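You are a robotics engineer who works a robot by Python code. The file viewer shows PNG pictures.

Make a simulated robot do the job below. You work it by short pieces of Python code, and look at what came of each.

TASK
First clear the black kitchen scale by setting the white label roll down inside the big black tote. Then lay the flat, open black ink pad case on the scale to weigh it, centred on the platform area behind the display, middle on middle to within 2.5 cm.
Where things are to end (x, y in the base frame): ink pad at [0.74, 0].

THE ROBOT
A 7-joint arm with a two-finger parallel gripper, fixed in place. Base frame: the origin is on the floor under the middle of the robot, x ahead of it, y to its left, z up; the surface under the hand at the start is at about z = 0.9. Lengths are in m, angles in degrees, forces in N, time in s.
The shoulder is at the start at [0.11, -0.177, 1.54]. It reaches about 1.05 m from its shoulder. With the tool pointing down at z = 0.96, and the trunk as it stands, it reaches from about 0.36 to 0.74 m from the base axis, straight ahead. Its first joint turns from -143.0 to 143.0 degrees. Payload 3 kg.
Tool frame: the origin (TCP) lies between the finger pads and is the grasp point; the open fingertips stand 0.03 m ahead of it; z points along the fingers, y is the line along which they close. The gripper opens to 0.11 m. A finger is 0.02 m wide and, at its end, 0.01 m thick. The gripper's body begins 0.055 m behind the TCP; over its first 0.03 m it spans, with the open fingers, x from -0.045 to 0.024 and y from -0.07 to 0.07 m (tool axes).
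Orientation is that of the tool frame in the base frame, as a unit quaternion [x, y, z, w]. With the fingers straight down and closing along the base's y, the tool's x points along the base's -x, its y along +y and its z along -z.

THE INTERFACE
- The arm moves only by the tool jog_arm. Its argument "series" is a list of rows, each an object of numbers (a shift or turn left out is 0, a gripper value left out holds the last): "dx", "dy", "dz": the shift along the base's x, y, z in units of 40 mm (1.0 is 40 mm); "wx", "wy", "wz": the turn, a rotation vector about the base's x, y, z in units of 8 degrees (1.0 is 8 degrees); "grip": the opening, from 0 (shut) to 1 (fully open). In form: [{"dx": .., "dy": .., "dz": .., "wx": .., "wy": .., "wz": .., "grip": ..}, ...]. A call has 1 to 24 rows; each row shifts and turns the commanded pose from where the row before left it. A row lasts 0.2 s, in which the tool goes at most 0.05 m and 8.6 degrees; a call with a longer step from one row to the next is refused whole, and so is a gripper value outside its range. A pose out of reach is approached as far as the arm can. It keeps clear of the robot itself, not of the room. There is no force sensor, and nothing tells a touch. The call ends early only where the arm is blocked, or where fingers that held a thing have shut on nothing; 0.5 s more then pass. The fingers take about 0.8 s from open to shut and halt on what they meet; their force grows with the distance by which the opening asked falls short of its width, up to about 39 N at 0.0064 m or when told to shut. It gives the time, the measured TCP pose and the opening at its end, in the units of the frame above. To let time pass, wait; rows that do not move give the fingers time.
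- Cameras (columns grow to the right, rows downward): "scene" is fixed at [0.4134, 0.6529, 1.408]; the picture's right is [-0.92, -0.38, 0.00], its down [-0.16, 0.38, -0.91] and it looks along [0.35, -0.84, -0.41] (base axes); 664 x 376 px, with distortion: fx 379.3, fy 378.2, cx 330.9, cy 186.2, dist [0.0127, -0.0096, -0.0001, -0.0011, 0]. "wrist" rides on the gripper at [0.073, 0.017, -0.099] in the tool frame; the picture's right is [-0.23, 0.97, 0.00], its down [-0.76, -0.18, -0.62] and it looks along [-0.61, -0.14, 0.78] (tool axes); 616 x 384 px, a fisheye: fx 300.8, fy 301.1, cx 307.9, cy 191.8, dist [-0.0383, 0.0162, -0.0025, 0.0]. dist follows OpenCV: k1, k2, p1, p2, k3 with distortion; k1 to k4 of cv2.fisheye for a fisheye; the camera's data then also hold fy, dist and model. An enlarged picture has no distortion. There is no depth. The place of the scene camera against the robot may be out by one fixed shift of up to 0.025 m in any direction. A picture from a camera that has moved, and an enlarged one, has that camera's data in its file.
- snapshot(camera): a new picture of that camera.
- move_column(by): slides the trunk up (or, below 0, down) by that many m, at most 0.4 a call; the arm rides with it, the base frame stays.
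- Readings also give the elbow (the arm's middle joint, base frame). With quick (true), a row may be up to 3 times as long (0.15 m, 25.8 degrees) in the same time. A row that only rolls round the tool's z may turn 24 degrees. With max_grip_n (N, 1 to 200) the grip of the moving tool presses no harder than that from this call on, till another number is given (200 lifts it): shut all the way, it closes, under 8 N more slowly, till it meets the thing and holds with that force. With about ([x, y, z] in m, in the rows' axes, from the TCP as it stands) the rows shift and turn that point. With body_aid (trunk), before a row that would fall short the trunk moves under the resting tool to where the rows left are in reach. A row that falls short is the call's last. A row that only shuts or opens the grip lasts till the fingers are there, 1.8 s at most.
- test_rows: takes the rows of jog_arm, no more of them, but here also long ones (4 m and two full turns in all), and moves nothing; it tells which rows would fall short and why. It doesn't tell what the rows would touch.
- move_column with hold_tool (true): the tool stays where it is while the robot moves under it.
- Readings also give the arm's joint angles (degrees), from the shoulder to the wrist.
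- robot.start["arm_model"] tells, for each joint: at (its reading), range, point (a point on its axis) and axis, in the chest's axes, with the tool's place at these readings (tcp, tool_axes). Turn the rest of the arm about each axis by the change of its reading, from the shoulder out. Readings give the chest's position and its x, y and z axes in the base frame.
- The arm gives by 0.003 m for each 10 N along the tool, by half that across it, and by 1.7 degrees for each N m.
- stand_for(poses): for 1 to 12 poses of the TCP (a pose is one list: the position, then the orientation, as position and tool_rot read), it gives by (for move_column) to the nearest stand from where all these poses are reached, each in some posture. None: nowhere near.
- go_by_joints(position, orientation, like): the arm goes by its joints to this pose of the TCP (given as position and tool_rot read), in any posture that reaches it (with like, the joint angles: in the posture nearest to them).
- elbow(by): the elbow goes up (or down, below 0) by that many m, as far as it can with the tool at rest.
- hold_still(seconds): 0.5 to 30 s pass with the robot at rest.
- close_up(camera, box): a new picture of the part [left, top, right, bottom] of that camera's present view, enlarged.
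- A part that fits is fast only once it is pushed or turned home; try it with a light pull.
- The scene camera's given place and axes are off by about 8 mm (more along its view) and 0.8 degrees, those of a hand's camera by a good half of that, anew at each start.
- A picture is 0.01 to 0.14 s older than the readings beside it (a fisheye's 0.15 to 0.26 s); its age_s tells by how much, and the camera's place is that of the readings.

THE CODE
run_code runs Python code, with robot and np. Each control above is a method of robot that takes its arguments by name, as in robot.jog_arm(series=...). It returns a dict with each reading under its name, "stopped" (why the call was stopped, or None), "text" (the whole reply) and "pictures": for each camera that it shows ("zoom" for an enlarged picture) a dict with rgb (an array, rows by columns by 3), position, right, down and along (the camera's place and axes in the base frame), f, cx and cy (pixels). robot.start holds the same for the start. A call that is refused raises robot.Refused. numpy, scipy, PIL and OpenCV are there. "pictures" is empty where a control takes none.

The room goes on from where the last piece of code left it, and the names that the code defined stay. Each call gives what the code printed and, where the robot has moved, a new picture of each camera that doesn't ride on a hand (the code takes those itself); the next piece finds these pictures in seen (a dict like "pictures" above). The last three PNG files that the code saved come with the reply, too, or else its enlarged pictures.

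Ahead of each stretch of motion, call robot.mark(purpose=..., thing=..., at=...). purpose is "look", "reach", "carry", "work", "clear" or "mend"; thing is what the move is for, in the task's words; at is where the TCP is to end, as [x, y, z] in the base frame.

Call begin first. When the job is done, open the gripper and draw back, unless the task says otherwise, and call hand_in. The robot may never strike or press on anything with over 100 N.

Request:
begin()

```text
The code runs in /workdir/runs/start0.
clock: 0.0
position: [0.6695, -0.364, 1.2996]
tool_rot: [-0.001, 1.0, 0.002, -0.001]
finger_gap: 0.11
joint angles: [74.0, 37.4, -34.1, 5.5, 23.5, -39.5, 4.4]
elbow: [0.4539, -0.3799, 1.5029]
trunk travel left (down, up): [-0.847, 0.043]
chest position: [0.0023, -0.0033, 1.455]
chest axes: [[1.0, 0.0004, -0.0019], [-0.0004, 1.0, 0.0024], [0.0019, -0.0024, 1.0]]
at 0 s; pictures: scene
```

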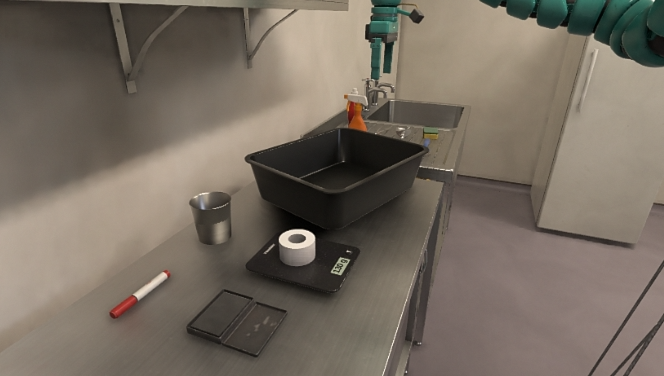

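```python
from PIL import Image
print(robot.start.keys())
for k,v in robot.start.items():
    if k not in('pictures','text'): print(k,v)
p=robot.start['pictures']['scene']
print({k:v for k,v in p.items() if k!='rgb'})
w=robot.snapshot(camera='wrist')['pictures']['wrist']
print({k:v for k,v in w.items() if k!='rgb'})
w0=w
Image.fromarray(w['rgb']).resize((1232,768),Image.LANCZOS).save('w0.png')
z1=robot.close_up(camera='scene',box=[170,270,310,370])['pictures']['zoom']
z2=robot.close_up(camera='scene',box=[235,210,375,305])['pictures']['zoom']
print({k:v for k,v in z1.items() if k!='rgb'},z1['rgb'].shape)
Image.fromarray(z1['rgb']).save('z1.png');Image.fromarray(z2['rgb']).save('z2.png')
```

```text
dict_keys(['stopped', 'text', 'clock', 'position', 'tool_rot', 'finger_gap', 'joint angles', 'elbow', 'trunk travel left (down, up)', 'chest position', 'chest axes', 'pictures', 'arm_model'])
stopped None
clock 0.0
position [0.6695, -0.364, 1.2996]
tool_rot [-0.001, 1.0, 0.002, -0.001]
finger_gap 0.11
joint angles [74.0, 37.4, -34.1, 5.5, 23.5, -39.5, 4.4]
elbow [0.4539, -0.3799, 1.5029]
trunk travel left (down, up) [-0.847, 0.043]
chest position [0.0023, -0.0033, 1.455]
chest axes [[1.0, 0.0004, -0.0019], [-0.0004, 1.0, 0.0024], [0.0019, -0.0024, 1.0]]
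arm_model {'at': [73.97, 37.41, -34.13, 5.48, 23.47, -39.46, 4.38], 'range': [[-141.0, 141.0], [-24.0, 37.0], [-36.0, 36.0], [-17.0, 37.0], [-164.0, 164.0], [-39.0, 39.0], [-172.0, 172.0]], 'point': [[0.1071, -0.1735, 0.0857], [0.1357, -0.2723, -0.0678], [0.2012, -0.368, -0.0223], [0.4504, -0.3731, 0.0484], [0.5075, -0.3686, 0.0795], [0.6645, -0.3567, 0.0451], [0.6646, -0.3569, -0.0149]], 'axis': [[0.0019, -0.0024, -1.0], [-2.8833, -0.8285, -0.0033], [0.2125, -0.7321, -1.849], [-0.4773, -3.711, 1.4144], [0.876, 0.0692, 0.4773], [0.23, -2.9911, 0.0118], [0.0026, -0.0038, -1.0]], 'slides': [False, False, False, False, False, False, False], 'tcp': [0.665, -0.3574, -0.1499], 'tool_axes': [[-1.0, -0.0003, -0.0026], [-0.0003, 1.0, -0.0038], [0.0026, -0.0038, -1.0]]}
{'position': array([0.4134, 0.6529, 1.408 ]), 'right': array([-0.9248, -0.3806,  0.    ]), 'down': array([-0.1572,  0.3819, -0.9107]), 'along': array([ 0.3466, -0.8422, -0.413 ]), 'f': 379.3, 'cx': 330.9, 'cy': 186.2, 'fy': 378.2, 'dist': array([ 0.0127, -0.0096, -0.0001, -0.0011,  0.    ]), 'model': 'radial', 'age_s': 0.067}
{'position': array([ 0.5974, -0.3454,  1.3981]), 'right': array([ 2.261e-01,  9.741e-01, -2.000e-04]), 'down': array([ 0.7627, -0.177 ,  0.622 ]), 'along': array([ 0.6059, -0.1408, -0.783 ]), 'f': 300.8, 'cx': 307.9, 'cy': 191.8, 'fy': 301.1, 'dist': array([-0.0383,  0.0162, -0.0025,  0.    ]), 'model': 'fisheye', 'age_s': 0.219}
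{'position': array([0.4134, 0.6529, 1.408 ]), 'right': array([-0.9248, -0.3806,  0.    ]), 'down': array([-0.1572,  0.3819, -0.9107]), 'along': array([ 0.3466, -0.8422, -0.413 ]), 'f': 1428.2, 'cx': 672.7, 'cy': -315.7, 'age_s': 0.067} (377, 664, 3)
at 0 s; pictures: w0.png, z1.png, z2.png
```

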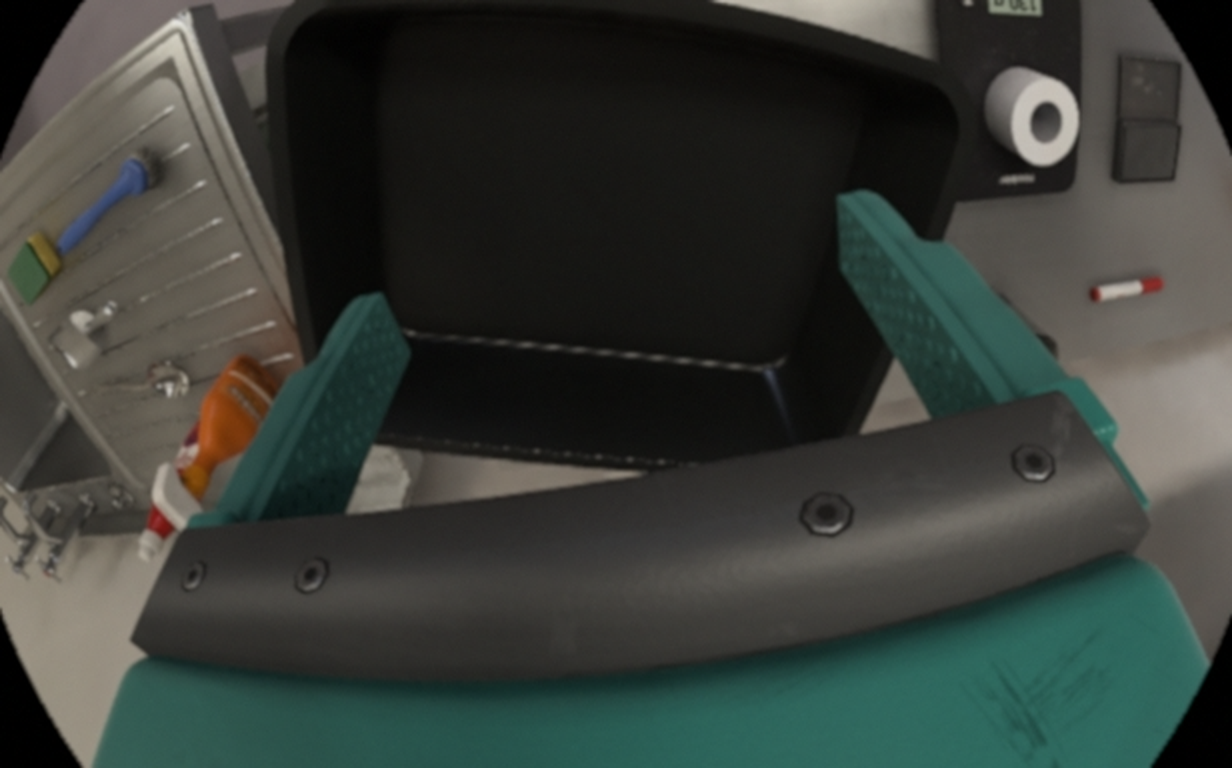

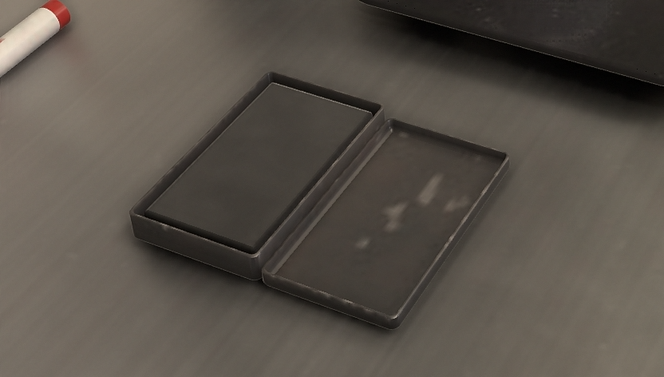

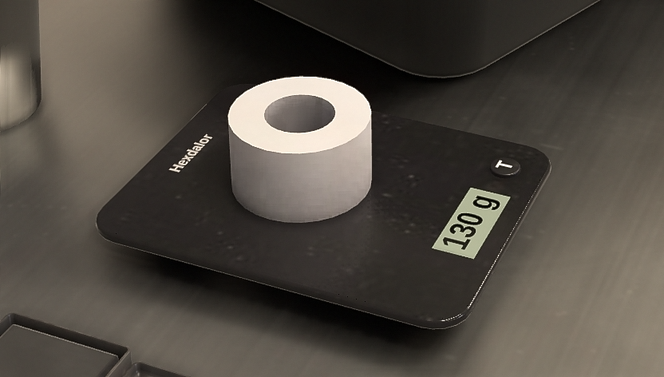

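```python
import cv2
from scipy.spatial.transform import Rotation as R
def ray(p,u,v):
    K=np.array([[p['f'],0,p['cx']],[0,p.get('fy',p['f']),p['cy']],[0,0,1.]])
    pt=np.array([[[u,v]]],float)
    m=p.get('model')
    if m=='fisheye': x,y=cv2.fisheye.undistortPoints(pt,K,np.array(p['dist'],float))[0,0]
    elif m=='radial': x,y=cv2.undistortPoints(pt,K,np.array(p['dist'],float))[0,0]
    else: x,y=(u-p['cx'])/p['f'],(v-p['cy'])/p.get('fy',p['f'])
    d=x*np.array(p['right'])+y*np.array(p['down'])+np.array(p['along'])
    return np.array(p['position']),d/np.linalg.norm(d)
def onz(p,u,v,z):
    o,d=ray(p,u,v); return o+d*(z-o[2])/d[2]
def tri(*obs):
    A=np.zeros((3,3));b=np.zeros(3);rs=[ray(*o) for o in obs]
    for o,d in rs:
        M=np.eye(3)-np.outer(d,d);A+=M;b+=M@o
    x=np.linalg.solve(A,b)
    return x.round(4),[round(float(np.linalg.norm(np.cross(x-o,d))),4) for o,d in rs]
def proj(p,X):
    X=np.atleast_2d(X).astype(float)
    c=(X-p['position'])@np.array([p['right'],p['down'],p['along']]).T
    K=np.array([[p['f'],0,p['cx']],[0,p.get('fy',p['f']),p['cy']],[0,0,1.]])
    m=p.get('model')
    if m=='fisheye': return cv2.fisheye.projectPoints(c[None],np.zeros(3),np.zeros(3),K,np.array(p['dist'],float))[0][0]
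    return cv2.projectPoints(c,np.zeros(3),np.zeros(3),K,np.array(p['dist'],float) if m else None)[0][:,0]
np.set_printoptions(precision=4,suppress=True)
s0=robot.start['pictures']['scene']
z3=robot.close_up(camera='wrist',box=[460,0,616,110])['pictures']['zoom']
Image.fromarray(z3['rgb']).save('z3.png')
z4=robot.close_up(camera='scene',box=[230,110,450,240])['pictures']['zoom']
Image.fromarray(z4['rgb']).save('z4.png')
print({k:v for k,v in z3.items() if k!='rgb'})
print('roll top',tri((z2,300,113),(w0,1046/2,121/2)))
for n,(u,v) in dict(a=(130,212),b=(270,72),c=(384,107),d=(259,254),e=(263,272),f=(396,321),g=(509,155),h=(390,119)).items(): print(n,onz(z1,u,v,0.91))
```

```text
{'position': array([ 0.5974, -0.3454,  1.3981]), 'right': array([ 0.2261,  0.9741, -0.0002]), 'down': array([ 0.7627, -0.177 ,  0.622 ]), 'along': array([ 0.6059, -0.1408, -0.783 ]), 'f': 335.8, 'cx': -104.5, 'cy': 720.1, 'age_s': 0.219}
roll top (array([0.7494, 0.0154, 0.9508]), [0.0081, 0.0081])
a [0.8386 0.2832 0.91  ]
b [0.8393 0.1768 0.91  ]
c [0.7687 0.177  0.91  ]
d [0.7674 0.2811 0.91  ]
e [0.7593 0.2888 0.91  ]
f [0.6905 0.2892 0.91  ]
g [0.6933 0.1831 0.91  ]
h [0.761  0.1834 0.91  ]
at 0 s; pictures: z3.png, z4.png
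```

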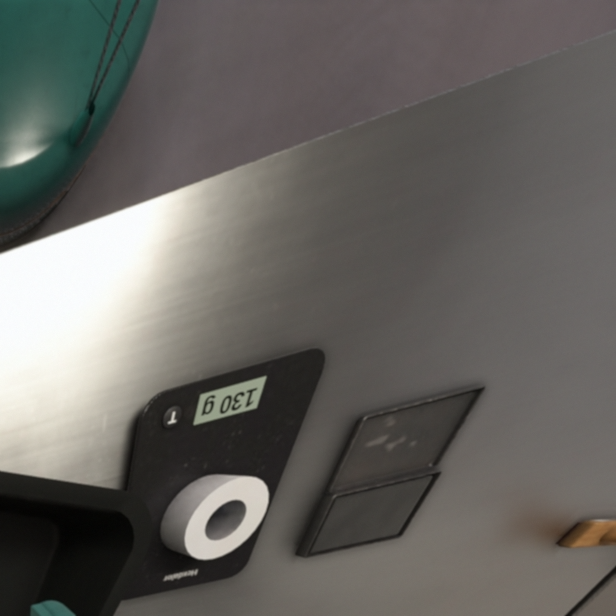

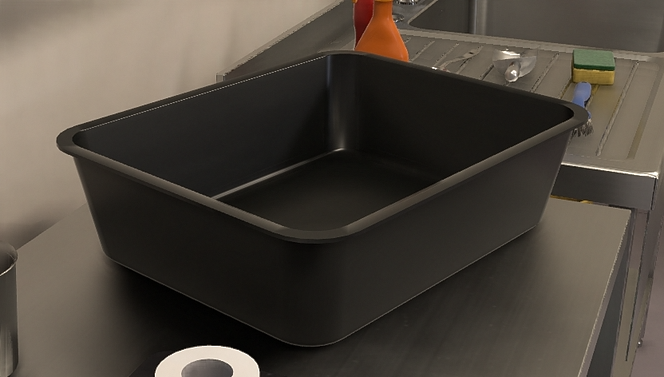

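```python
pairs={'roll':((300,113),(226,521)),'T':((505,165),(173,416)),
'dispA':((471,187),(199,393)),'disp_near_-y':((510,197),(199,393)),'disp_far_-y':((471,187),(193,425)),'disp_near+y':((474,258),(267,375)),'disp_far+y':((431,248),(256,408))}
for n,(a,b) in pairs.items(): print(n,tri((z2,*a),(z3,*b)))
pairs={'a':((130,212),(403,535)),'b':((270,72),(305,556)),'c':((384,107),(335,493)),'d':((259,254),(440,472)),'f':((396,321),(484,387)),'g':((509,155),(361,416))}
for n,(a,b) in pairs.items(): print(n,tri((z1,*a),(z3,*b)), onz(z3,*b,0.91))
# tote
for n,(a,b) in {'near+y':((312,240),(950/2,75/2)),'far+y':((60,140),None),'far-y':((335,50),None),'near-y':((588,112),(280/2,10/2))}.items():
    print(n,onz(z4,*a,1.04), tri((z4,*a),(w0,*b)) if b else None)
print('floor far -y', tri((z4,340,152),(w0,395/2,330/2)))
for uv in [(780/2,368/2),(395/2,330/2),(385/2,20/2),(865/2,95/2)]: print(onz(w0,*uv,0.905))
for uv in [(310,346),(105,255),(538,228)]: print(onz(z4,*uv,0.9))
print('scale')
for uv in [(97,232),(455,325),(550,160),(225,88)]: print(onz(z2,*uv,0.92))
q=[0,1,0,0]
for P in [[0.75,0.015,0.95],[0.75,0.015,1.12],[0.72,-0.32,1.12],[0.72,-0.32,0.94],[0.80,0.23,0.93],[0.8,0.23,1.0],[0.775,0,0.95]]:
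    print(P,robot.stand_for(poses=[P+q])['text'])
```

```text
roll (array([0.7503, 0.0159, 0.9515]), [0.0069, 0.0069])
T (array([ 0.6443, -0.0423,  0.9082]), [0.0101, 0.0101])
dispA (array([ 0.6426, -0.0155,  0.9072]), [0.0221, 0.0221])
disp_near_-y (array([ 0.6318, -0.0182,  0.9049]), [0.0108, 0.0108])
disp_far_-y (array([ 0.6568, -0.0172,  0.9057]), [0.0092, 0.0092])
disp_near+y (array([0.6314, 0.044 , 0.9072]), [0.0093, 0.0093])
disp_far+y (array([0.6565, 0.0443, 0.9064]), [0.0088, 0.0088])
a (array([0.8335, 0.2826, 0.9072]), [0.0058, 0.0058]) [0.8259 0.2739 0.91  ]
b (array([0.8355, 0.174 , 0.9046]), [0.0066, 0.0066]) [0.8259 0.1635 0.91  ]
c (array([0.7635, 0.1737, 0.9044]), [0.0077, 0.0077]) [0.7539 0.1629 0.91  ]
d (array([0.7641, 0.2793, 0.9064]), [0.0048, 0.0048]) [0.758 0.271 0.91 ]
f (array([0.6908, 0.2808, 0.8977]), [0.0058, 0.0058]) [0.683  0.2618 0.91  ]
g (array([0.6915, 0.1707, 0.8955]), [0.0089, 0.0089]) [0.6803 0.1511 0.91  ]
near+y [ 0.7033 -0.0656  1.04  ] (array([ 0.7045, -0.1188,  1.0083]), [0.0202, 0.0202])
far+y [ 1.0144 -0.1821  1.04  ] None
far-y [ 0.8827 -0.5845  1.04  ] None
near-y [ 0.5542 -0.4625  1.04  ] (array([ 0.5504, -0.5543,  1.0151]), [0.016, 0.016])
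floor far -y (array([ 0.89  , -0.6593,  0.8724]), [0.0124, 0.0124])
[ 0.9977 -0.2606  0.905 ]
[ 0.8591 -0.6395  0.905 ]
[ 0.5679 -0.5319  0.905 ]
[ 0.7213 -0.1562  0.905 ]
[ 0.7322 -0.133   0.9   ]
[ 1.0008 -0.2222  0.9   ]
[ 0.5941 -0.4627  0.9   ]
scale
[0.8288 0.1149 0.92  ]
[0.6252 0.1113 0.92  ]
[ 0.6271 -0.0411  0.92  ]
[ 0.8387 -0.0393  0.92  ]
[0.75, 0.015, 0.95] by: -0.3
[0.75, 0.015, 1.12] by: -0.1
[0.72, -0.32, 1.12] by: 0.0
[0.72, -0.32, 0.94] by: -0.2
[0.8, 0.23, 0.93] by: None
[0.8, 0.23, 1.0] by: None
[0.775, 0, 0.95] by: -0.3
at 0 s; pictures: scene
```

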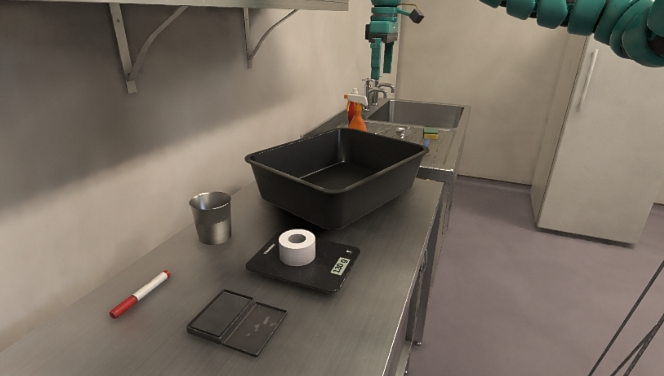

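```python
def Q(yaw=0,rx=0,ry=0):
    return (R.from_rotvec(np.radians([rx,ry,0]))*R.from_euler('z',yaw,degrees=True)*R.from_quat([0,1,0,0]))
for P in [[0.795,0.225,0.925],[0.795,0.21,0.925],[0.78,0.21,0.925],[0.795,0.225,1.0]]:
  for yaw in (90,-90):
    for rx in (0,5,10,15,20):
        print(P,yaw,rx,robot.stand_for(poses=[P+list(map(float,Q(yaw,rx).as_quat()))])['text'])
```

```text
[0.795, 0.225, 0.925] 90 0 by: None
[0.795, 0.225, 0.925] 90 5 by: None
[0.795, 0.225, 0.925] 90 10 by: None
[0.795, 0.225, 0.925] 90 15 by: None
[0.795, 0.225, 0.925] 90 20 by: None
[0.795, 0.225, 0.925] -90 0 by: None
[0.795, 0.225, 0.925] -90 5 by: None
[0.795, 0.225, 0.925] -90 10 by: None
[0.795, 0.225, 0.925] -90 15 by: None
[0.795, 0.225, 0.925] -90 20 by: None
[0.795, 0.21, 0.925] 90 0 by: None
[0.795, 0.21, 0.925] 90 5 by: None
[0.795, 0.21, 0.925] 90 10 by: None
[0.795, 0.21, 0.925] 90 15 by: None
[0.795, 0.21, 0.925] 90 20 by: None
[0.795, 0.21, 0.925] -90 0 by: None
[0.795, 0.21, 0.925] -90 5 by: None
[0.795, 0.21, 0.925] -90 10 by: None
[0.795, 0.21, 0.925] -90 15 by: None
[0.795, 0.21, 0.925] -90 20 by: None
[0.78, 0.21, 0.925] 90 0 by: None
[0.78, 0.21, 0.925] 90 5 by: None
[0.78, 0.21, 0.925] 90 10 by: None
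[0.78, 0.21, 0.925] 90 15 by: None
[0.78, 0.21, 0.925] 90 20 by: None
[0.78, 0.21, 0.925] -90 0 by: None
[0.78, 0.21, 0.925] -90 5 by: None
[0.78, 0.21, 0.925] -90 10 by: None
[0.78, 0.21, 0.925] -90 15 by: None
[0.78, 0.21, 0.925] -90 20 by: None
[0.795, 0.225, 1.0] 90 0 by: None
[0.795, 0.225, 1.0] 90 5 by: None
[0.795, 0.225, 1.0] 90 10 by: None
[0.795, 0.225, 1.0] 90 15 by: None
[0.795, 0.225, 1.0] 90 20 by: None
[0.795, 0.225, 1.0] -90 0 by: None
[0.795, 0.225, 1.0] -90 5 by: None
[0.795, 0.225, 1.0] -90 10 by: None
[0.795, 0.225, 1.0] -90 15 by: None
[0.795, 0.225, 1.0] -90 20 by: None
at 0 s; pictures: scene
```

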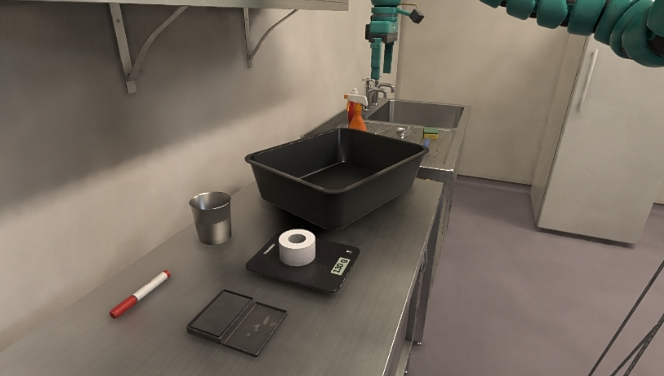

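```python
from scipy.optimize import least_squares
am=robot.start['arm_model']
at=np.array(am['at']);rng=np.array(am['range']);pts=np.array(am['point']);axs=np.array(am['axis'])
C0=np.array(robot.start['chest position']);CA=np.array(robot.start['chest axes']).T
def fk(q,dz=0,full=False):
    Rm=np.eye(3);t=np.zeros(3);P=[]
    for i in range(7):
        P.append(Rm@pts[i]+t)
        r=R.from_rotvec(axs[i]*np.radians(q[i]-at[i])).as_matrix()
        t=t+Rm@(pts[i]-r@pts[i]);Rm=Rm@r
    c=C0+[0,0,dz]
    p=c+CA@(Rm@np.array(am['tcp'])+t);M=CA@Rm@np.array(am['tool_axes']).T
    if full: return np.array([c+CA@x for x in P]+[p])
    return p,M
def ik(P,Ro,dz=None,q0=None,n=6):
    best=None;rs=np.random.RandomState(0)
    lo=np.r_[rng[:,0],-0.847];hi=np.r_[rng[:,1],0.04]
    for k in range(n):
        x0=np.r_[np.clip(at if q0 is None else q0,rng[:,0]+.1,rng[:,1]-.1),-0.3] if k==0 else lo+(hi-lo)*rs.rand(8)
        def f(x):
            p,M=fk(x[:7],x[7] if dz is None else dz)
            return np.r_[p-P,0.2*(R.from_matrix(M)*Ro.inv()).as_rotvec()]
        r=least_squares(f,x0,bounds=(lo,hi),x_scale=[50]*7+[.3],max_nfev=60)
        if best is None or r.cost<best.cost-1e-9: best=r
        if best.cost<1e-8:break
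    return np.sqrt(2*best.cost).round(4),best.x.round(2)
print(fk(at))
for P in [[0.75,0.015,0.95],[0.795,0.225,0.925],[0.76,0.225,0.925],[0.725,0.225,0.925],[0.69,0.225,0.925],[0.76,0.175,0.925]]:
    for rx,ry in [(0,0),(20,0),(30,0),(40,0),(0,-15),(0,-30)]:
        print(P,rx,ry,*ik(P,Q(0,rx,ry)),robot.stand_for(poses=[P+list(map(float,Q(0,rx,ry).as_quat()))])['text'])
```

```text
(array([ 0.6672, -0.3601,  1.303 ]), array([[-1.    , -0.0007,  0.0007],
       [-0.0007,  1.    , -0.0014],
       [-0.0007, -0.0014, -1.    ]]))
[0.75, 0.015, 0.95] 0 0 0.0021 [ 17.77  26.32 -24.21   8.75  -9.38 -38.95  25.83  -0.21] by: -0.3
[0.75, 0.015, 0.95] 20 0 0.0 [-13.73  26.66   6.83   1.04  22.45 -28.26  -1.83  -0.11] by: -0.2
[0.75, 0.015, 0.95] 30 0 0.0 [ 31.15  24.55 -24.65   7.24  16.63 -33.    20.01  -0.19] by: -0.2
[0.75, 0.015, 0.95] 40 0 0.0 [-14.12  22.81  12.98   4.51  48.69 -31.86  -9.01  -0.11] by: -0.2
[0.75, 0.015, 0.95] 0 -15 0.0 [-19.85  20.09   3.42   6.04  -0.31 -23.36  14.42   0.03] by: -0.1
[0.75, 0.015, 0.95] 0 -30 0.0 [ 28.61  37.   -35.08  -3.06  -0.78 -20.93  44.44  -0.26] by: -0.1
[0.795, 0.225, 0.925] 0 0 0.0698 [-21.02  28.1   -4.79   8.74  -0.96 -35.21  30.1   -0.27] by: None
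[0.795, 0.225, 0.925] 20 0 0.0485 [-16.52  28.05  -3.12   8.47  17.47 -33.25  29.98  -0.28] by: None
[0.795, 0.225, 0.925] 30 0 0.0405 [-14.28  28.05  -2.27   8.05  27.12 -32.1   28.67  -0.3 ] by: None
[0.795, 0.225, 0.925] 40 0 0.0344 [-12.2   28.07  -1.42   7.45  37.07 -30.92  26.43  -0.31] by: None
[0.795, 0.225, 0.925] 0 -15 0.0397 [-23.08  28.15  -5.54   8.63  -9.16 -32.88  30.33  -0.28] by: None
[0.795, 0.225, 0.925] 0 -30 0.0121 [-25.44  28.2   -6.34   8.34 -18.7  -30.36  32.5   -0.3 ] by: -0.3
[0.76, 0.225, 0.925] 0 0 0.0481 [-22.35  28.1   -4.8    8.74  -0.99 -36.61  31.43  -0.27] by: None
[0.76, 0.225, 0.925] 20 0 0.0257 [-17.61  28.05  -3.04   8.44  17.94 -34.56  30.91  -0.28] by: None
[0.76, 0.225, 0.925] 30 0 0.0173 [-15.23  28.05  -2.16   7.98  27.86 -33.38  29.27  -0.29] by: None
[0.76, 0.225, 0.925] 40 0 0.0108 [-13.01  28.07  -1.28   7.34  38.02 -32.18  26.64  -0.31] by: -0.3
[0.76, 0.225, 0.925] 0 -15 0.0182 [-24.62  28.15  -5.62   8.61  -9.89 -34.31  31.83  -0.28] by: None
[0.76, 0.225, 0.925] 0 -30 0.0 [-12.17  29.7  -17.82   7.46 -22.42 -32.42  40.52  -0.33] by: -0.4
[0.725, 0.225, 0.925] 0 0 0.0269 [-23.79  28.1   -4.81   8.74  -1.03 -38.01  32.86  -0.27] by: None
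[0.725, 0.225, 0.925] 20 0 0.0034 [-18.83  28.05  -2.97   8.41  18.37 -35.87  31.99  -0.28] by: -0.3
[0.725, 0.225, 0.925] 30 0 0.0 [-16.53  24.24  -1.94  11.57  28.01 -35.29  31.1   -0.23] by: -0.4
[0.725, 0.225, 0.925] 40 0 0.0 [  4.2   27.82 -15.29   6.53  32.1  -30.26  31.88  -0.3 ] by: -0.4
[0.725, 0.225, 0.925] 0 -15 0.0 [-23.77  30.59  -7.37   5.88  -9.08 -34.42  35.55  -0.31] by: -0.4
[0.725, 0.225, 0.925] 0 -30 0.0 [ -2.15  31.13 -26.27   8.43 -22.48 -35.47  44.94  -0.38] by: -0.3
[0.69, 0.225, 0.925] 0 0 0.0086 [-17.17  27.5  -11.12   8.84  -3.33 -38.89  37.71  -0.25] by: None
[0.69, 0.225, 0.925] 20 0 0.0 [ -0.01  30.86 -17.65   8.1   19.03 -37.15  44.51  -0.35] by: -0.3
[0.69, 0.225, 0.925] 30 0 0.0 [ -31.95   27.42    0.39  -10.31 -131.01   11.56  171.59   -0.18] by: -0.3
[0.69, 0.225, 0.925] 40 0 0.0 [ 15.29  22.22 -26.07  10.48  15.35 -31.59  35.19  -0.24] by: -0.3
[0.69, 0.225, 0.925] 0 -15 0.0 [ -7.01  24.52 -22.18   6.89 -22.79 -31.64  45.07  -0.17] by: -0.3
[0.69, 0.225, 0.925] 0 -30 0.0 [  4.98  33.96 -31.66   5.37 -15.12 -33.51  54.41  -0.38] by: -0.2
[0.76, 0.175, 0.925] 0 0 0.0301 [-19.05  28.1   -4.81   8.74  -1.03 -37.8   28.13  -0.27] by: None
[0.76, 0.175, 0.925] 20 0 0.0102 [-13.95  28.05  -2.9    8.38  19.07 -35.88  27.48  -0.28] by: None
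[0.76, 0.175, 0.925] 30 0 0.0031 [-11.42  28.06  -1.97   7.86  29.4  -34.76  25.77  -0.29] by: -0.3
[0.76, 0.175, 0.925] 40 0 0.0 [ -8.91  26.2   -1.26   7.19  38.85 -32.09  19.68  -0.25] by: -0.4
[0.76, 0.175, 0.925] 0 -15 0.0 [-20.79  26.57  -6.02   8.98 -10.37 -34.29  28.96  -0.23] by: -0.3
[0.76, 0.175, 0.925] 0 -30 0.0 [  4.62  29.41 -27.76   8.42 -24.71 -33.79  41.11  -0.34] by: -0.3
at 0 s; pictures: scene
```

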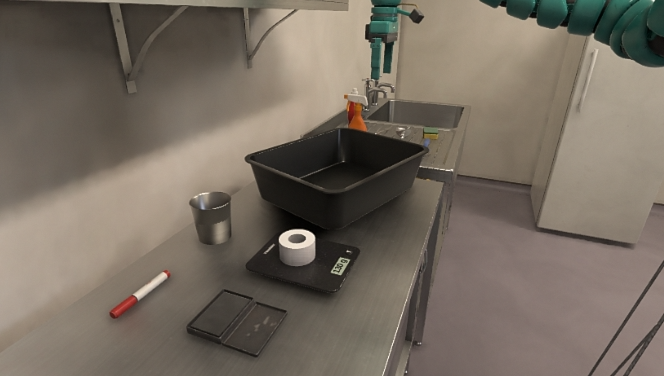

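```python
from scipy.spatial.transform import Slerp
from scipy.interpolate import PchipInterpolator
cur=robot.start
def rows_for(way,grip=None,v=0.04,wmax=7.0,start=None,nmin=3):
    st=start or (np.array(cur['position']),R.from_quat(cur['tool_rot']))
    Ps=np.array([st[0]]+[np.array(w[0],float) for w in way]);Rs=R.concatenate([st[1]]+[w[1] for w in way])
    seg=[max(np.linalg.norm(Ps[i+1]-Ps[i])/v,np.degrees((Rs[i+1]*Rs[i].inv()).magnitude())/wmax,1e-3) for i in range(len(way))]
    s=np.r_[0,np.cumsum(seg)]
    n=int(min(24,max(nmin,np.ceil(s[-1]*1.3+0.5))))
    t=np.linspace(0,1,n+1);u=(0.5*t+0.5*(3*t**2-2*t**3))*s[-1];u[-1]=s[-1]
    PP=PchipInterpolator(s,Ps)(u);RR=Slerp(s,Rs)(u);rows=[]
    for i in range(n):
        d=(PP[i+1]-PP[i])/0.04;w=np.degrees((RR[i+1]*RR[i].inv()).as_rotvec())/8
        r=dict(zip(['dx','dy','dz','wx','wy','wz'],map(float,np.r_[d,w])))
        if grip is not None:r['grip']=float(grip)
        rows.append(r)
    return rows
def show(r):
    print({k:r.get(k) for k in['stopped','clock','position','tool_rot','finger_gap','joint angles','elbow','trunk travel left (down, up)']})
def go(way,grip=None,v=0.04,wmax=7.0,**k):
    global cur
    cur=robot.jog_arm(series=rows_for(way,grip,v,wmax),**k);show(cur);return cur
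print('wall',onz(s0,190,225,0.9),onz(s0,0,352,0.9))
for uv in[(188,7),(300,10),(348,10),(128,92),(249,68)]:
    o,d=ray(s0,*uv);print(uv,[ (o+d*(x-o[0])/d[0]).round(3) for x in(0.8,0.85,0.9,1.1,1.15)])
Rr=Q(15,3,-10)
print(robot.test_rows(series=rows_for([([0.725,0.01,1.33],Rr)]))['text'])
for dz in(-0.24,-0.27,-0.3,-0.33):
    print(dz,ik([0.75,0.015,0.945],Rr,dz),ik([0.73,0.0,1.12],Rr,dz)[0],ik([0.75,-0.35,0.93],Rr,dz)[0],ik([0.775,0.225,0.925],Q(0,0,-32),dz),ik([0.795,0.185,0.92],Q(90,45,-10),dz)[0])
```

```text
wall [ 1.0888 -0.0116  0.9   ] [1.0903 0.4361 0.9   ]
(188, 7) [array([0.8  , 0.21 , 1.416]), array([0.85 , 0.152, 1.417]), array([0.9  , 0.095, 1.419]), array([ 1.1  , -0.134,  1.423]), array([ 1.15 , -0.192,  1.424])]
(300, 10) [array([ 0.8  , -0.12 ,  1.416]), array([ 0.85 , -0.22 ,  1.417]), array([ 0.9  , -0.32 ,  1.418]), array([ 1.1  , -0.72 ,  1.422]), array([ 1.15 , -0.82 ,  1.423])]
(348, 10) [array([ 0.8  , -0.408,  1.419]), array([ 0.85 , -0.545,  1.42 ]), array([ 0.9  , -0.682,  1.421]), array([ 1.1  , -1.231,  1.427]), array([ 1.15 , -1.369,  1.428])]
(128, 92) [array([0.8  , 0.329, 1.326]), array([0.85 , 0.288, 1.315]), array([0.9  , 0.246, 1.304]), array([1.1  , 0.078, 1.262]), array([1.15 , 0.037, 1.251])]
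(249, 68) [array([0.8  , 0.081, 1.324]), array([0.85 , 0.007, 1.313]), array([ 0.9  , -0.067,  1.302]), array([ 1.1  , -0.362,  1.259]), array([ 1.15 , -0.436,  1.248])]
would fall short: row 4, 5, 6, 7, 8, 9 (row 4: joint 2, 3, 6 at its end (1 is at the shoulder); short by 0.023 m and 1.0 degrees; another posture of the arm reaches the last pose; with body_aid the robot looks for a place from which the rows are in reach)
-0.24 (np.float64(0.0), array([ 27.82,  29.52, -30.74,   4.79,  -4.31, -32.81,  17.54,  -0.3 ])) 0.0 0.0 (np.float64(0.0), array([-21.12,  26.24, -11.17,   8.03, -25.13, -28.91,  38.01,  -0.3 ])) 0.0063
-0.27 (np.float64(0.0), array([  21.35,   22.93,  -25.48,    2.04,  161.28,   24.82, -165.37,
         -0.15])) 0.0262 0.0 (np.float64(0.0), array([-25.3 ,  28.94,  -7.67,   4.82, -21.2 , -27.11,  39.  ,  -0.3 ])) 0.0033
-0.3 (np.float64(0.0), array([ 24.58,  34.23, -27.11,   2.52,   7.96, -32.42,  16.62,  -0.3 ])) 0.0463 0.0 (np.float64(0.0), array([ -34.52,   27.27,    3.75,   -3.51,  159.76,   13.57, -140.38,
         -0.06])) 0.0016
-0.33 (np.float64(0.0), array([ 27.86,  32.04, -29.62,   7.71,   2.82, -37.96,  18.08,  -0.3 ])) 0.0239 0.0007 (np.float64(0.0), array([-18.08,  29.55, -13.14,   7.56, -22.37, -31.51,  37.56,  -0.3 ])) 0.001
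at 0 s; pictures: scene
```

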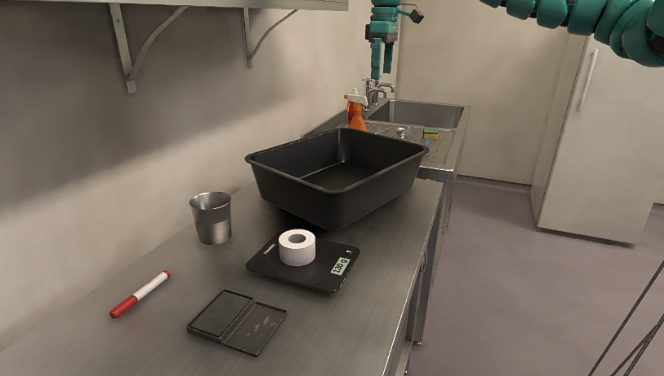

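```python
def longrows(way,dz=0):
    p=np.array(cur['position']);r=R.from_quat(cur['tool_rot']);rows=[]
    for P,Ro in way:
        P=np.array(P,float)-[0,0,dz]
        rows.append(dict(zip(['dx','dy','dz','wx','wy','wz'],map(float,np.r_[(P-p)/0.04,np.degrees((Ro*r.inv()).as_rotvec())/8]))));p,r=P,Ro
    return rows
def L(yaw,lean,side=0):
    return R.from_euler('z',yaw,degrees=True)*R.from_euler('x',side,degrees=True)*R.from_euler('y',-lean,degrees=True)*R.from_quat([0,1,0,0])
for dz in(-0.16,-0.19,-0.22):
  for lean in(10,15,22):
    Rr=L(15,lean);Rt=L(-12,lean)
    way=[([0.72,0.007,1.05],Rr),([0.75,0.015,0.945],Rr),([0.75,0.01,1.10],Rr),([0.76,-0.30,1.10],Rt),([0.76,-0.33,0.93],Rt),([0.75,-0.3,1.1],Rt),([0.74,0.05,1.1],L(0,25)),([0.73,0.225,1.0],L(0,33)),([0.775,0.225,0.925],L(0,33)),([0.76,0.2,0.99],L(0,33)),([0.755,0,0.99],L(0,33)),([0.755,0,0.945],L(0,33))]
    print(dz,lean,robot.test_rows(series=longrows(way,dz))['text'])
```

```text
-0.16 10 would fall short: row 1, 2, 3, 7, 8, 9, 10, 11 (row 1: joint 2, 3, 6 at its end (1 is at the shoulder); short by 0.339 m and 16.0 degrees; another posture of the arm reaches the last pose; with body_aid the robot looks for a place from which the rows are in reach)
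-0.16 15 would fall short: row 1, 2, 3, 4, 7, 8, 9, 10, 11 (row 1: joint 2, 3, 6 at its end (1 is at the shoulder); short by 0.347 m and 20.0 degrees; another posture of the arm reaches the last pose; with body_aid the robot looks for a place from which the rows are in reach)
-0.16 22 would fall short: row 1, 2, 3, 4, 5, 6, 7, 8, 9, 10, 11, 12 (row 1: joint 2, 3, 6 at its end (1 is at the shoulder); short by 0.353 m and 24.0 degrees; another posture of the arm reaches the last pose; with body_aid the robot looks for a place from which the rows are in reach)
-0.19 10 would fall short: row 1, 2, 3, 7, 8, 9 (row 1: joint 2, 3, 6 at its end (1 is at the shoulder); short by 0.33 m and 15.0 degrees; another posture of the arm reaches the last pose; with body_aid the robot looks for a place from which the rows are in reach)
-0.19 15 would fall short: row 1, 2, 3, 4, 7, 8, 9, 10, 11, 12 (row 1: joint 2, 3, 6 at its end (1 is at the shoulder); short by 0.338 m and 20.0 degrees; another posture of the arm reaches the last pose; with body_aid the robot looks for a place from which the rows are in reach)
-0.19 22 would fall short: row 1, 2, 3, 4, 5, 6, 7, 8, 9, 10, 11, 12 (row 1: joint 2, 3, 6 at its end (1 is at the shoulder); short by 0.345 m and 24.0 degrees; another posture of the arm reaches the last pose; with body_aid the robot looks for a place from which the rows are in reach)
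-0.22 10 would fall short: row 1, 2, 3, 7, 8 (row 1: joint 2, 3, 6 at its end (1 is at the shoulder); short by 0.319 m and 15.0 degrees; another posture of the arm reaches the last pose; with body_aid the robot looks for a place from which the rows are in reach)
-0.22 15 would fall short: row 1, 2, 3, 7, 8, 9, 10, 11 (row 1: joint 2, 3, 6 at its end (1 is at the shoulder); short by 0.33 m and 19.0 degrees; another posture of the arm reaches the last pose; with body_aid the robot looks for a place from which the rows are in reach)
-0.22 22 would fall short: row 1, 2, 3, 4, 6, 7, 8 (row 1: joint 2, 3, 6 at its end (1 is at the shoulder); short by 0.34 m and 24.0 degrees; another posture of the arm reaches the last pose; with body_aid the robot looks for a place from which the rows are in reach)
at 0 s; pictures: scene
```

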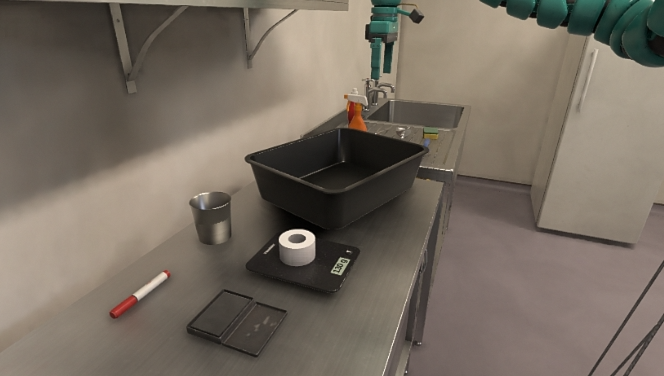

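```python
def rod(a):
    th=np.linalg.norm(a)
    if th<1e-12:return np.eye(3)
    k=a/th;K=np.array([[0,-k[2],k[1]],[k[2],0,-k[0]],[-k[1],k[0],0]]);return np.eye(3)+np.sin(th)*K+(1-np.cos(th))*K@K
def fkN(q):
    N=len(q);Rm=np.tile(np.eye(3),(N,1,1));t=np.zeros((N,3))
    for i in range(7):
        r=R.from_rotvec(axs[i][None]*np.radians(q[:,i]-at[i])[:,None]).as_matrix()
        t=t+np.einsum('nij,nj->ni',Rm,pts[i]-r@pts[i]);Rm=Rm@r
    return C0+(Rm@np.array(am['tcp'])+t)@CA.T, CA@Rm@np.array(am['tool_axes']).T
S=C0+CA@pts[0]
rs=np.random.RandomState(1);N=1500000
q=rng[:,0]+(rng[:,1]-rng[:,0])*np.clip(rs.rand(N,7)*1.1-0.05,0,1);q[:,0]=0;q[:,6]=0;q[:,5]=-np.abs(q[:,5]);q[:,4]*=0.6
p,M=fkN(q);d=p-S;r=np.hypot(d[:,0],d[:,1]);er=d[:,:2]/r[:,None];z=M[:,:,2]
rad=(z[:,:2]*er).sum(1);tan=er[:,0]*z[:,1]-er[:,1]*z[:,0]
lean=np.degrees(np.arctan2(rad,-z[:,2]))
img=np.full((700,1400,3),255,np.uint8)
for k,l in enumerate((0,10,20,33)):
    m=(abs(lean-l)<2)&(abs(tan)<0.12)
    for rr,zz,qq in zip(r[m],p[m,2],q[m]):
        if rr>0.3: cv2.circle(img,(int(k*350+(rr-0.3)*550),int((1.7-zz)*650)),1,(int(127+qq[2]*3.5),0,int(127-qq[2]*3.5)),-1)
    for rr in np.arange(0.3,0.91,0.1):
        x=int(k*350+(rr-0.3)*550);cv2.line(img,(x,0),(x,700),(180,180,180));cv2.putText(img,'%.1f'%rr,(x,690),0,0.4,(0,0,0))
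    cv2.putText(img,'lean %d'%l,(k*350+40,15),0,0.5,(0,0,0))
for zz in np.arange(0.7,1.7,0.1):
    y=int((1.7-zz)*650);cv2.line(img,(0,y),(1400,y),(180,180,180));cv2.putText(img,'%.1f'%zz,(0,y),0,0.4,(0,0,0))
Image.fromarray(img).save('ws.png')
```

```text
at 0 s; pictures: ws.png
```

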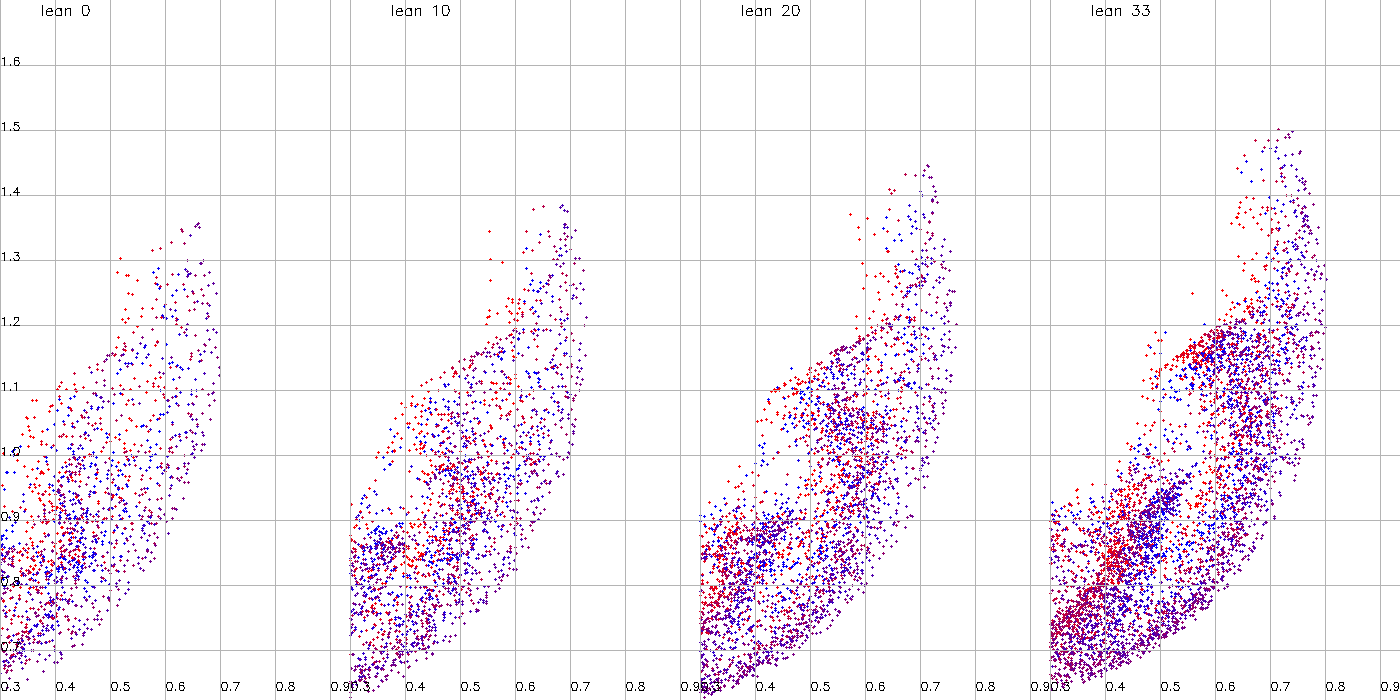

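```python
for dz in(-0.16,-0.18):
  for lean in(8,12,18):
    Rr=L(15,lean);Rt=L(-12,lean)
    way=[([0.745,-0.32,1.11],L(0,lean*.5)),([0.775,-0.17,1.10],L(6,lean*.8)),([0.745,0.0,1.07],Rr),([0.75,0.015,0.945],Rr),([0.75,0.01,1.10],Rr),([0.78,-0.15,1.10],L(0,lean)),([0.765,-0.32,1.09],Rt),([0.765,-0.34,0.93],Rt),([0.765,-0.32,1.1],Rt),([0.80,-0.15,1.1],L(0,20)),([0.78,0.05,1.1],L(0,25)),([0.73,0.225,1.09],L(0,33))]
    print(dz,lean,robot.test_rows(series=longrows(way,dz))['text'])
```

```text
-0.16 8 every row is in reach
-0.16 12 every row is in reach
-0.16 18 every row is in reach
-0.18 8 every row is in reach
-0.18 12 every row is in reach
-0.18 18 every row is in reach
at 0 s; pictures: scene
```

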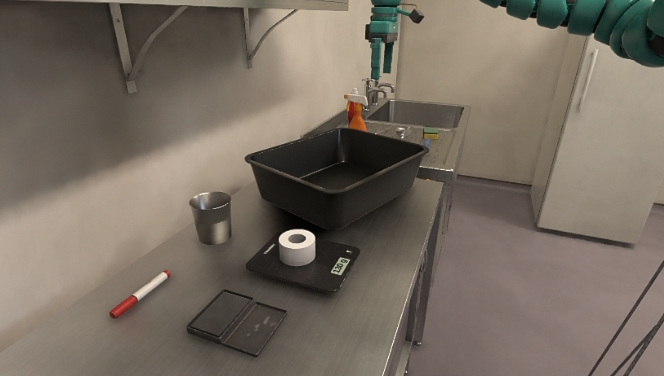

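```python
def snap(name=None):
    w=robot.snapshot(camera='wrist')['pictures']['wrist']
    if name: Image.fromarray(w['rgb']).resize((1232,768),Image.LANCZOS).save(name)
    return w
def zoom(cam,box,name=None):
    z=robot.close_up(camera=cam,box=[int(b) for b in box])['pictures']['zoom']
    if name: Image.fromarray(z['rgb']).save(name)
    return z
robot.mark(purpose='reach',thing='white label roll',at=[0.75,0.015,0.945])
cur=robot.move_column(by=-0.17);show(cur)
w1=snap('w1.png')
Rr=L(15,10)
way=[([0.74,-0.32,1.125],L(0,5)),([0.77,-0.17,1.115],L(6,8)),([0.735,0.01,1.085],Rr)]
t=robot.test_rows(series=rows_for(way))['text'];print(t)
if t.startswith('every'):
    go(way)
```

```text
{'stopped': None, 'clock': 2.6, 'position': [0.6697, -0.3645, 1.1312], 'tool_rot': [-0.001, 1.0, 0.002, -0.001], 'finger_gap': 0.11, 'joint angles': [73.9, 37.5, -34.0, 5.4, 23.7, -39.4, 4.3], 'elbow': [0.4521, -0.3771, 1.3327], 'trunk travel left (down, up)': [-0.677, 0.213]}
every row is in reach
{'stopped': None, 'clock': 7.1, 'position': [0.7319, 0.0104, 1.0839], 'tool_rot': [-0.128, 0.988, 0.012, 0.085], 'finger_gap': 0.11, 'joint angles': [33.7, 33.3, -33.2, 5.7, 6.2, -35.7, 20.8], 'elbow': [0.5155, -0.123, 1.2774], 'trunk travel left (down, up)': [-0.677, 0.213]}
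at 7 s; pictures: scene, w1.png
```

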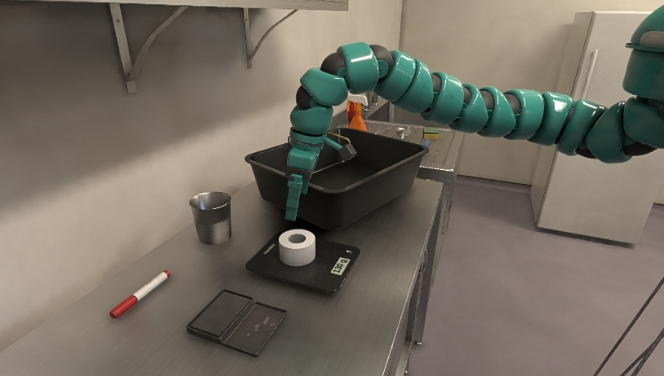

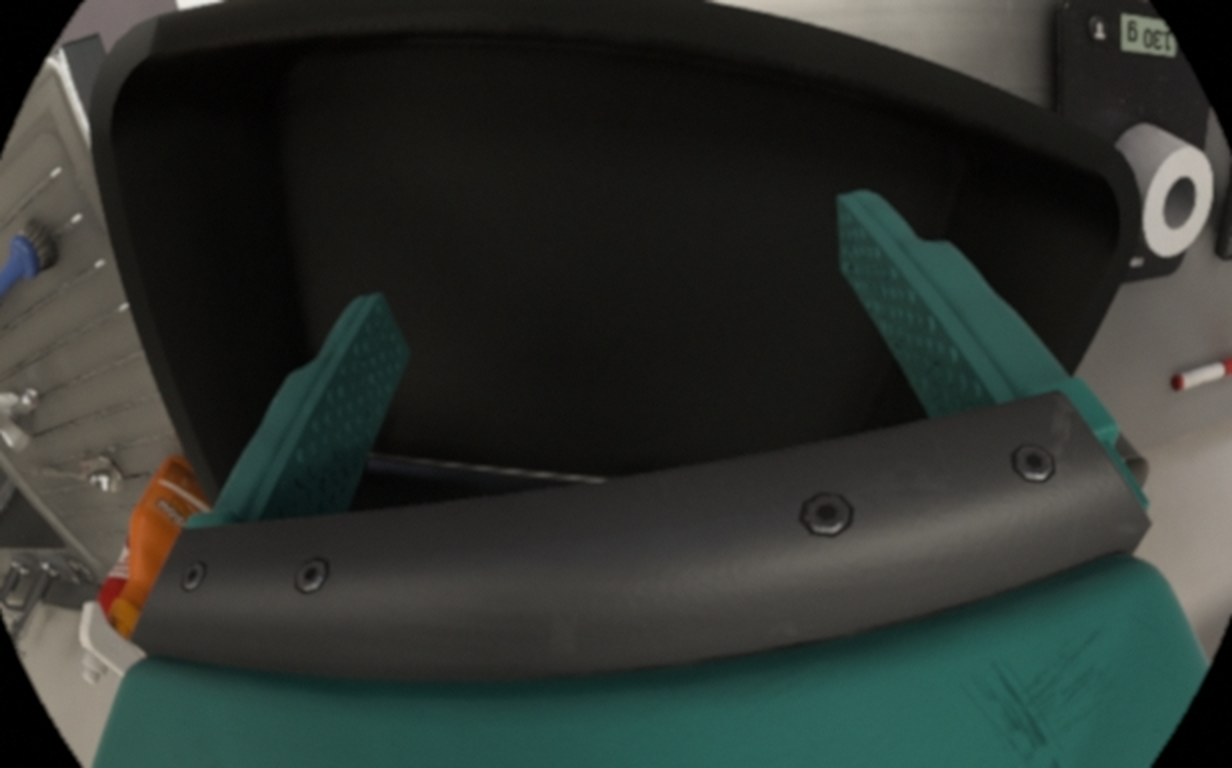

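```python
w2=snap('w2.png');r2=cur
a=proj(w2,[[0.75,0.015,0.955],[0.76,0.225,0.905]]);print(a)
z5=zoom('wrist',[220,0,440,150],'z5.png')
z6=zoom('wrist',[a[1,0]-70,max(0,a[1,1]-80),min(616,a[1,0]+70),a[1,1]+80],'z6.png')
```

```text
[[304.3153  82.4633]
 [490.4641  87.0243]]
at 7 s; pictures: w2.png, z5.png, z6.png
```

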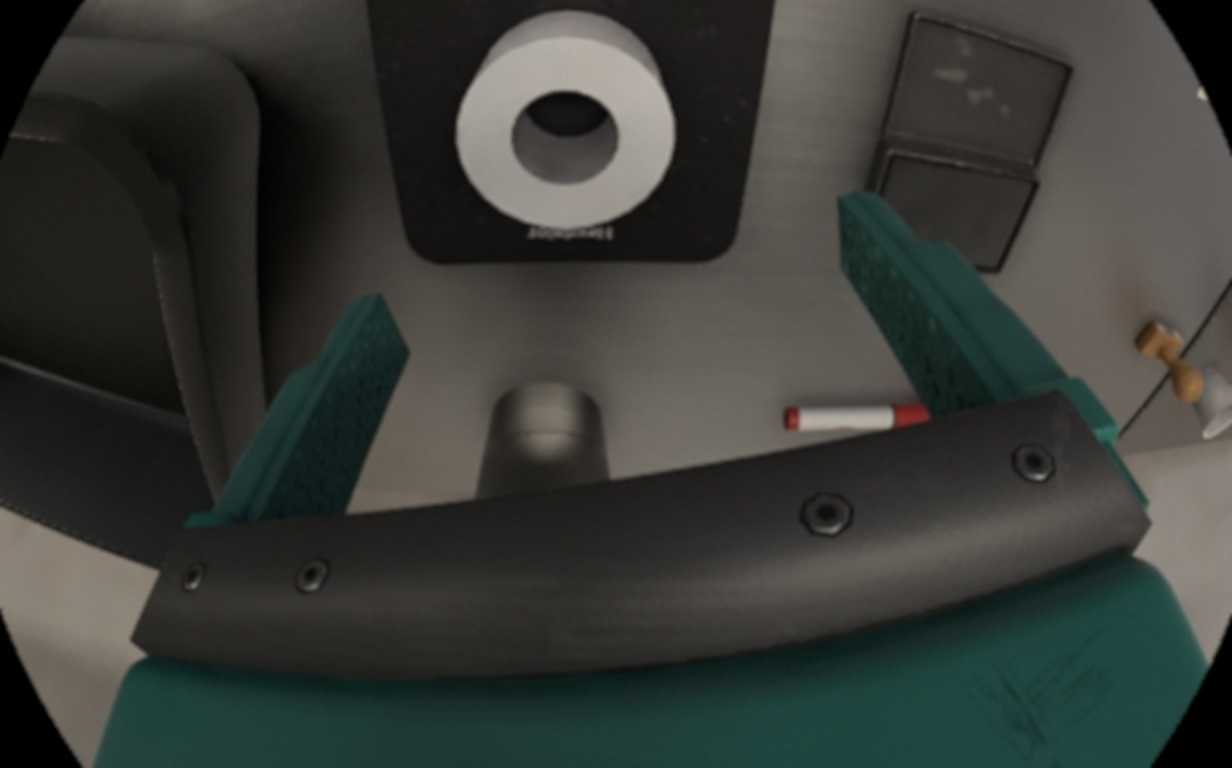

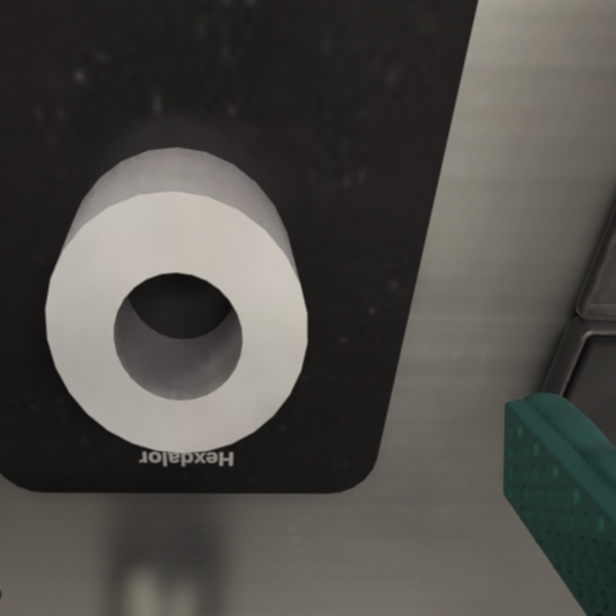

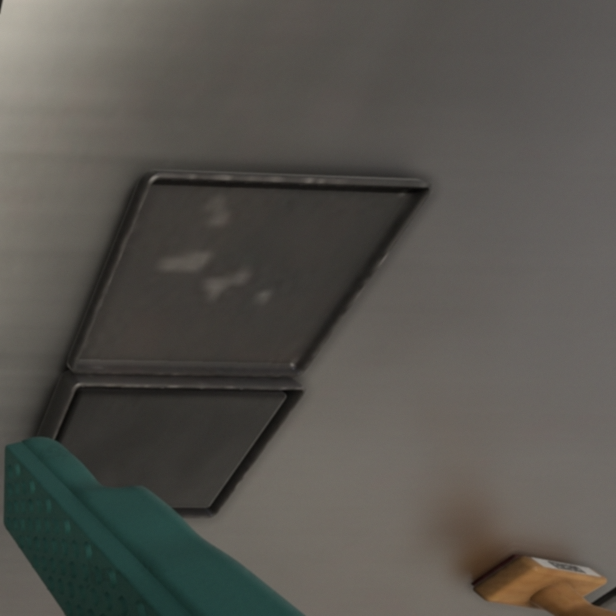

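```python
print(tri((z5,178,336),(z3,226,521),(w1,1180/2,203/2)))
print(tri((z5,178,336),(z2,300,113)))
z7=zoom('scene',[255,160,345,230],'z7.png')
z8=zoom('wrist',[140,130,230,220],'z8.png')
z9=zoom('wrist',[400,80,490,170],'z9.png')
Rm=R.from_quat(cur['tool_rot']);P=np.array(cur['position'])
tips=np.array([[sx*0.01,sy*0.055,0.03] for sy in(-1,1) for sx in(1,-1)])
print(proj(w2,P+Rm.apply(tips))*2);print(proj(z7,P+Rm.apply(tips)));print(proj(z8,P+Rm.apply(tips[:2])),proj(z9,P+Rm.apply(tips[2:])))
```

```text
(array([ 0.7356, -0.0013,  0.9676]), [0.004, 0.0022, 0.0018])
(array([ 0.7554, -0.0006,  0.9392]), [0.0105, 0.0105])
[[395.5413 314.807 ]
 [424.7819 373.7257]
 [823.9718 226.2208]
 [827.7454 296.6767]]
[[406.0601 155.3572]
 [359.3033 145.2774]
 [354.3406 279.286 ]
 [301.4453 267.7087]]
[[417.9872 217.3253]
 [511.4748 386.1931]] [[ 77.1755 288.4548]
 [ 77.4693 471.7732]]
at 7 s; pictures: z7.png, z8.png, z9.png
```

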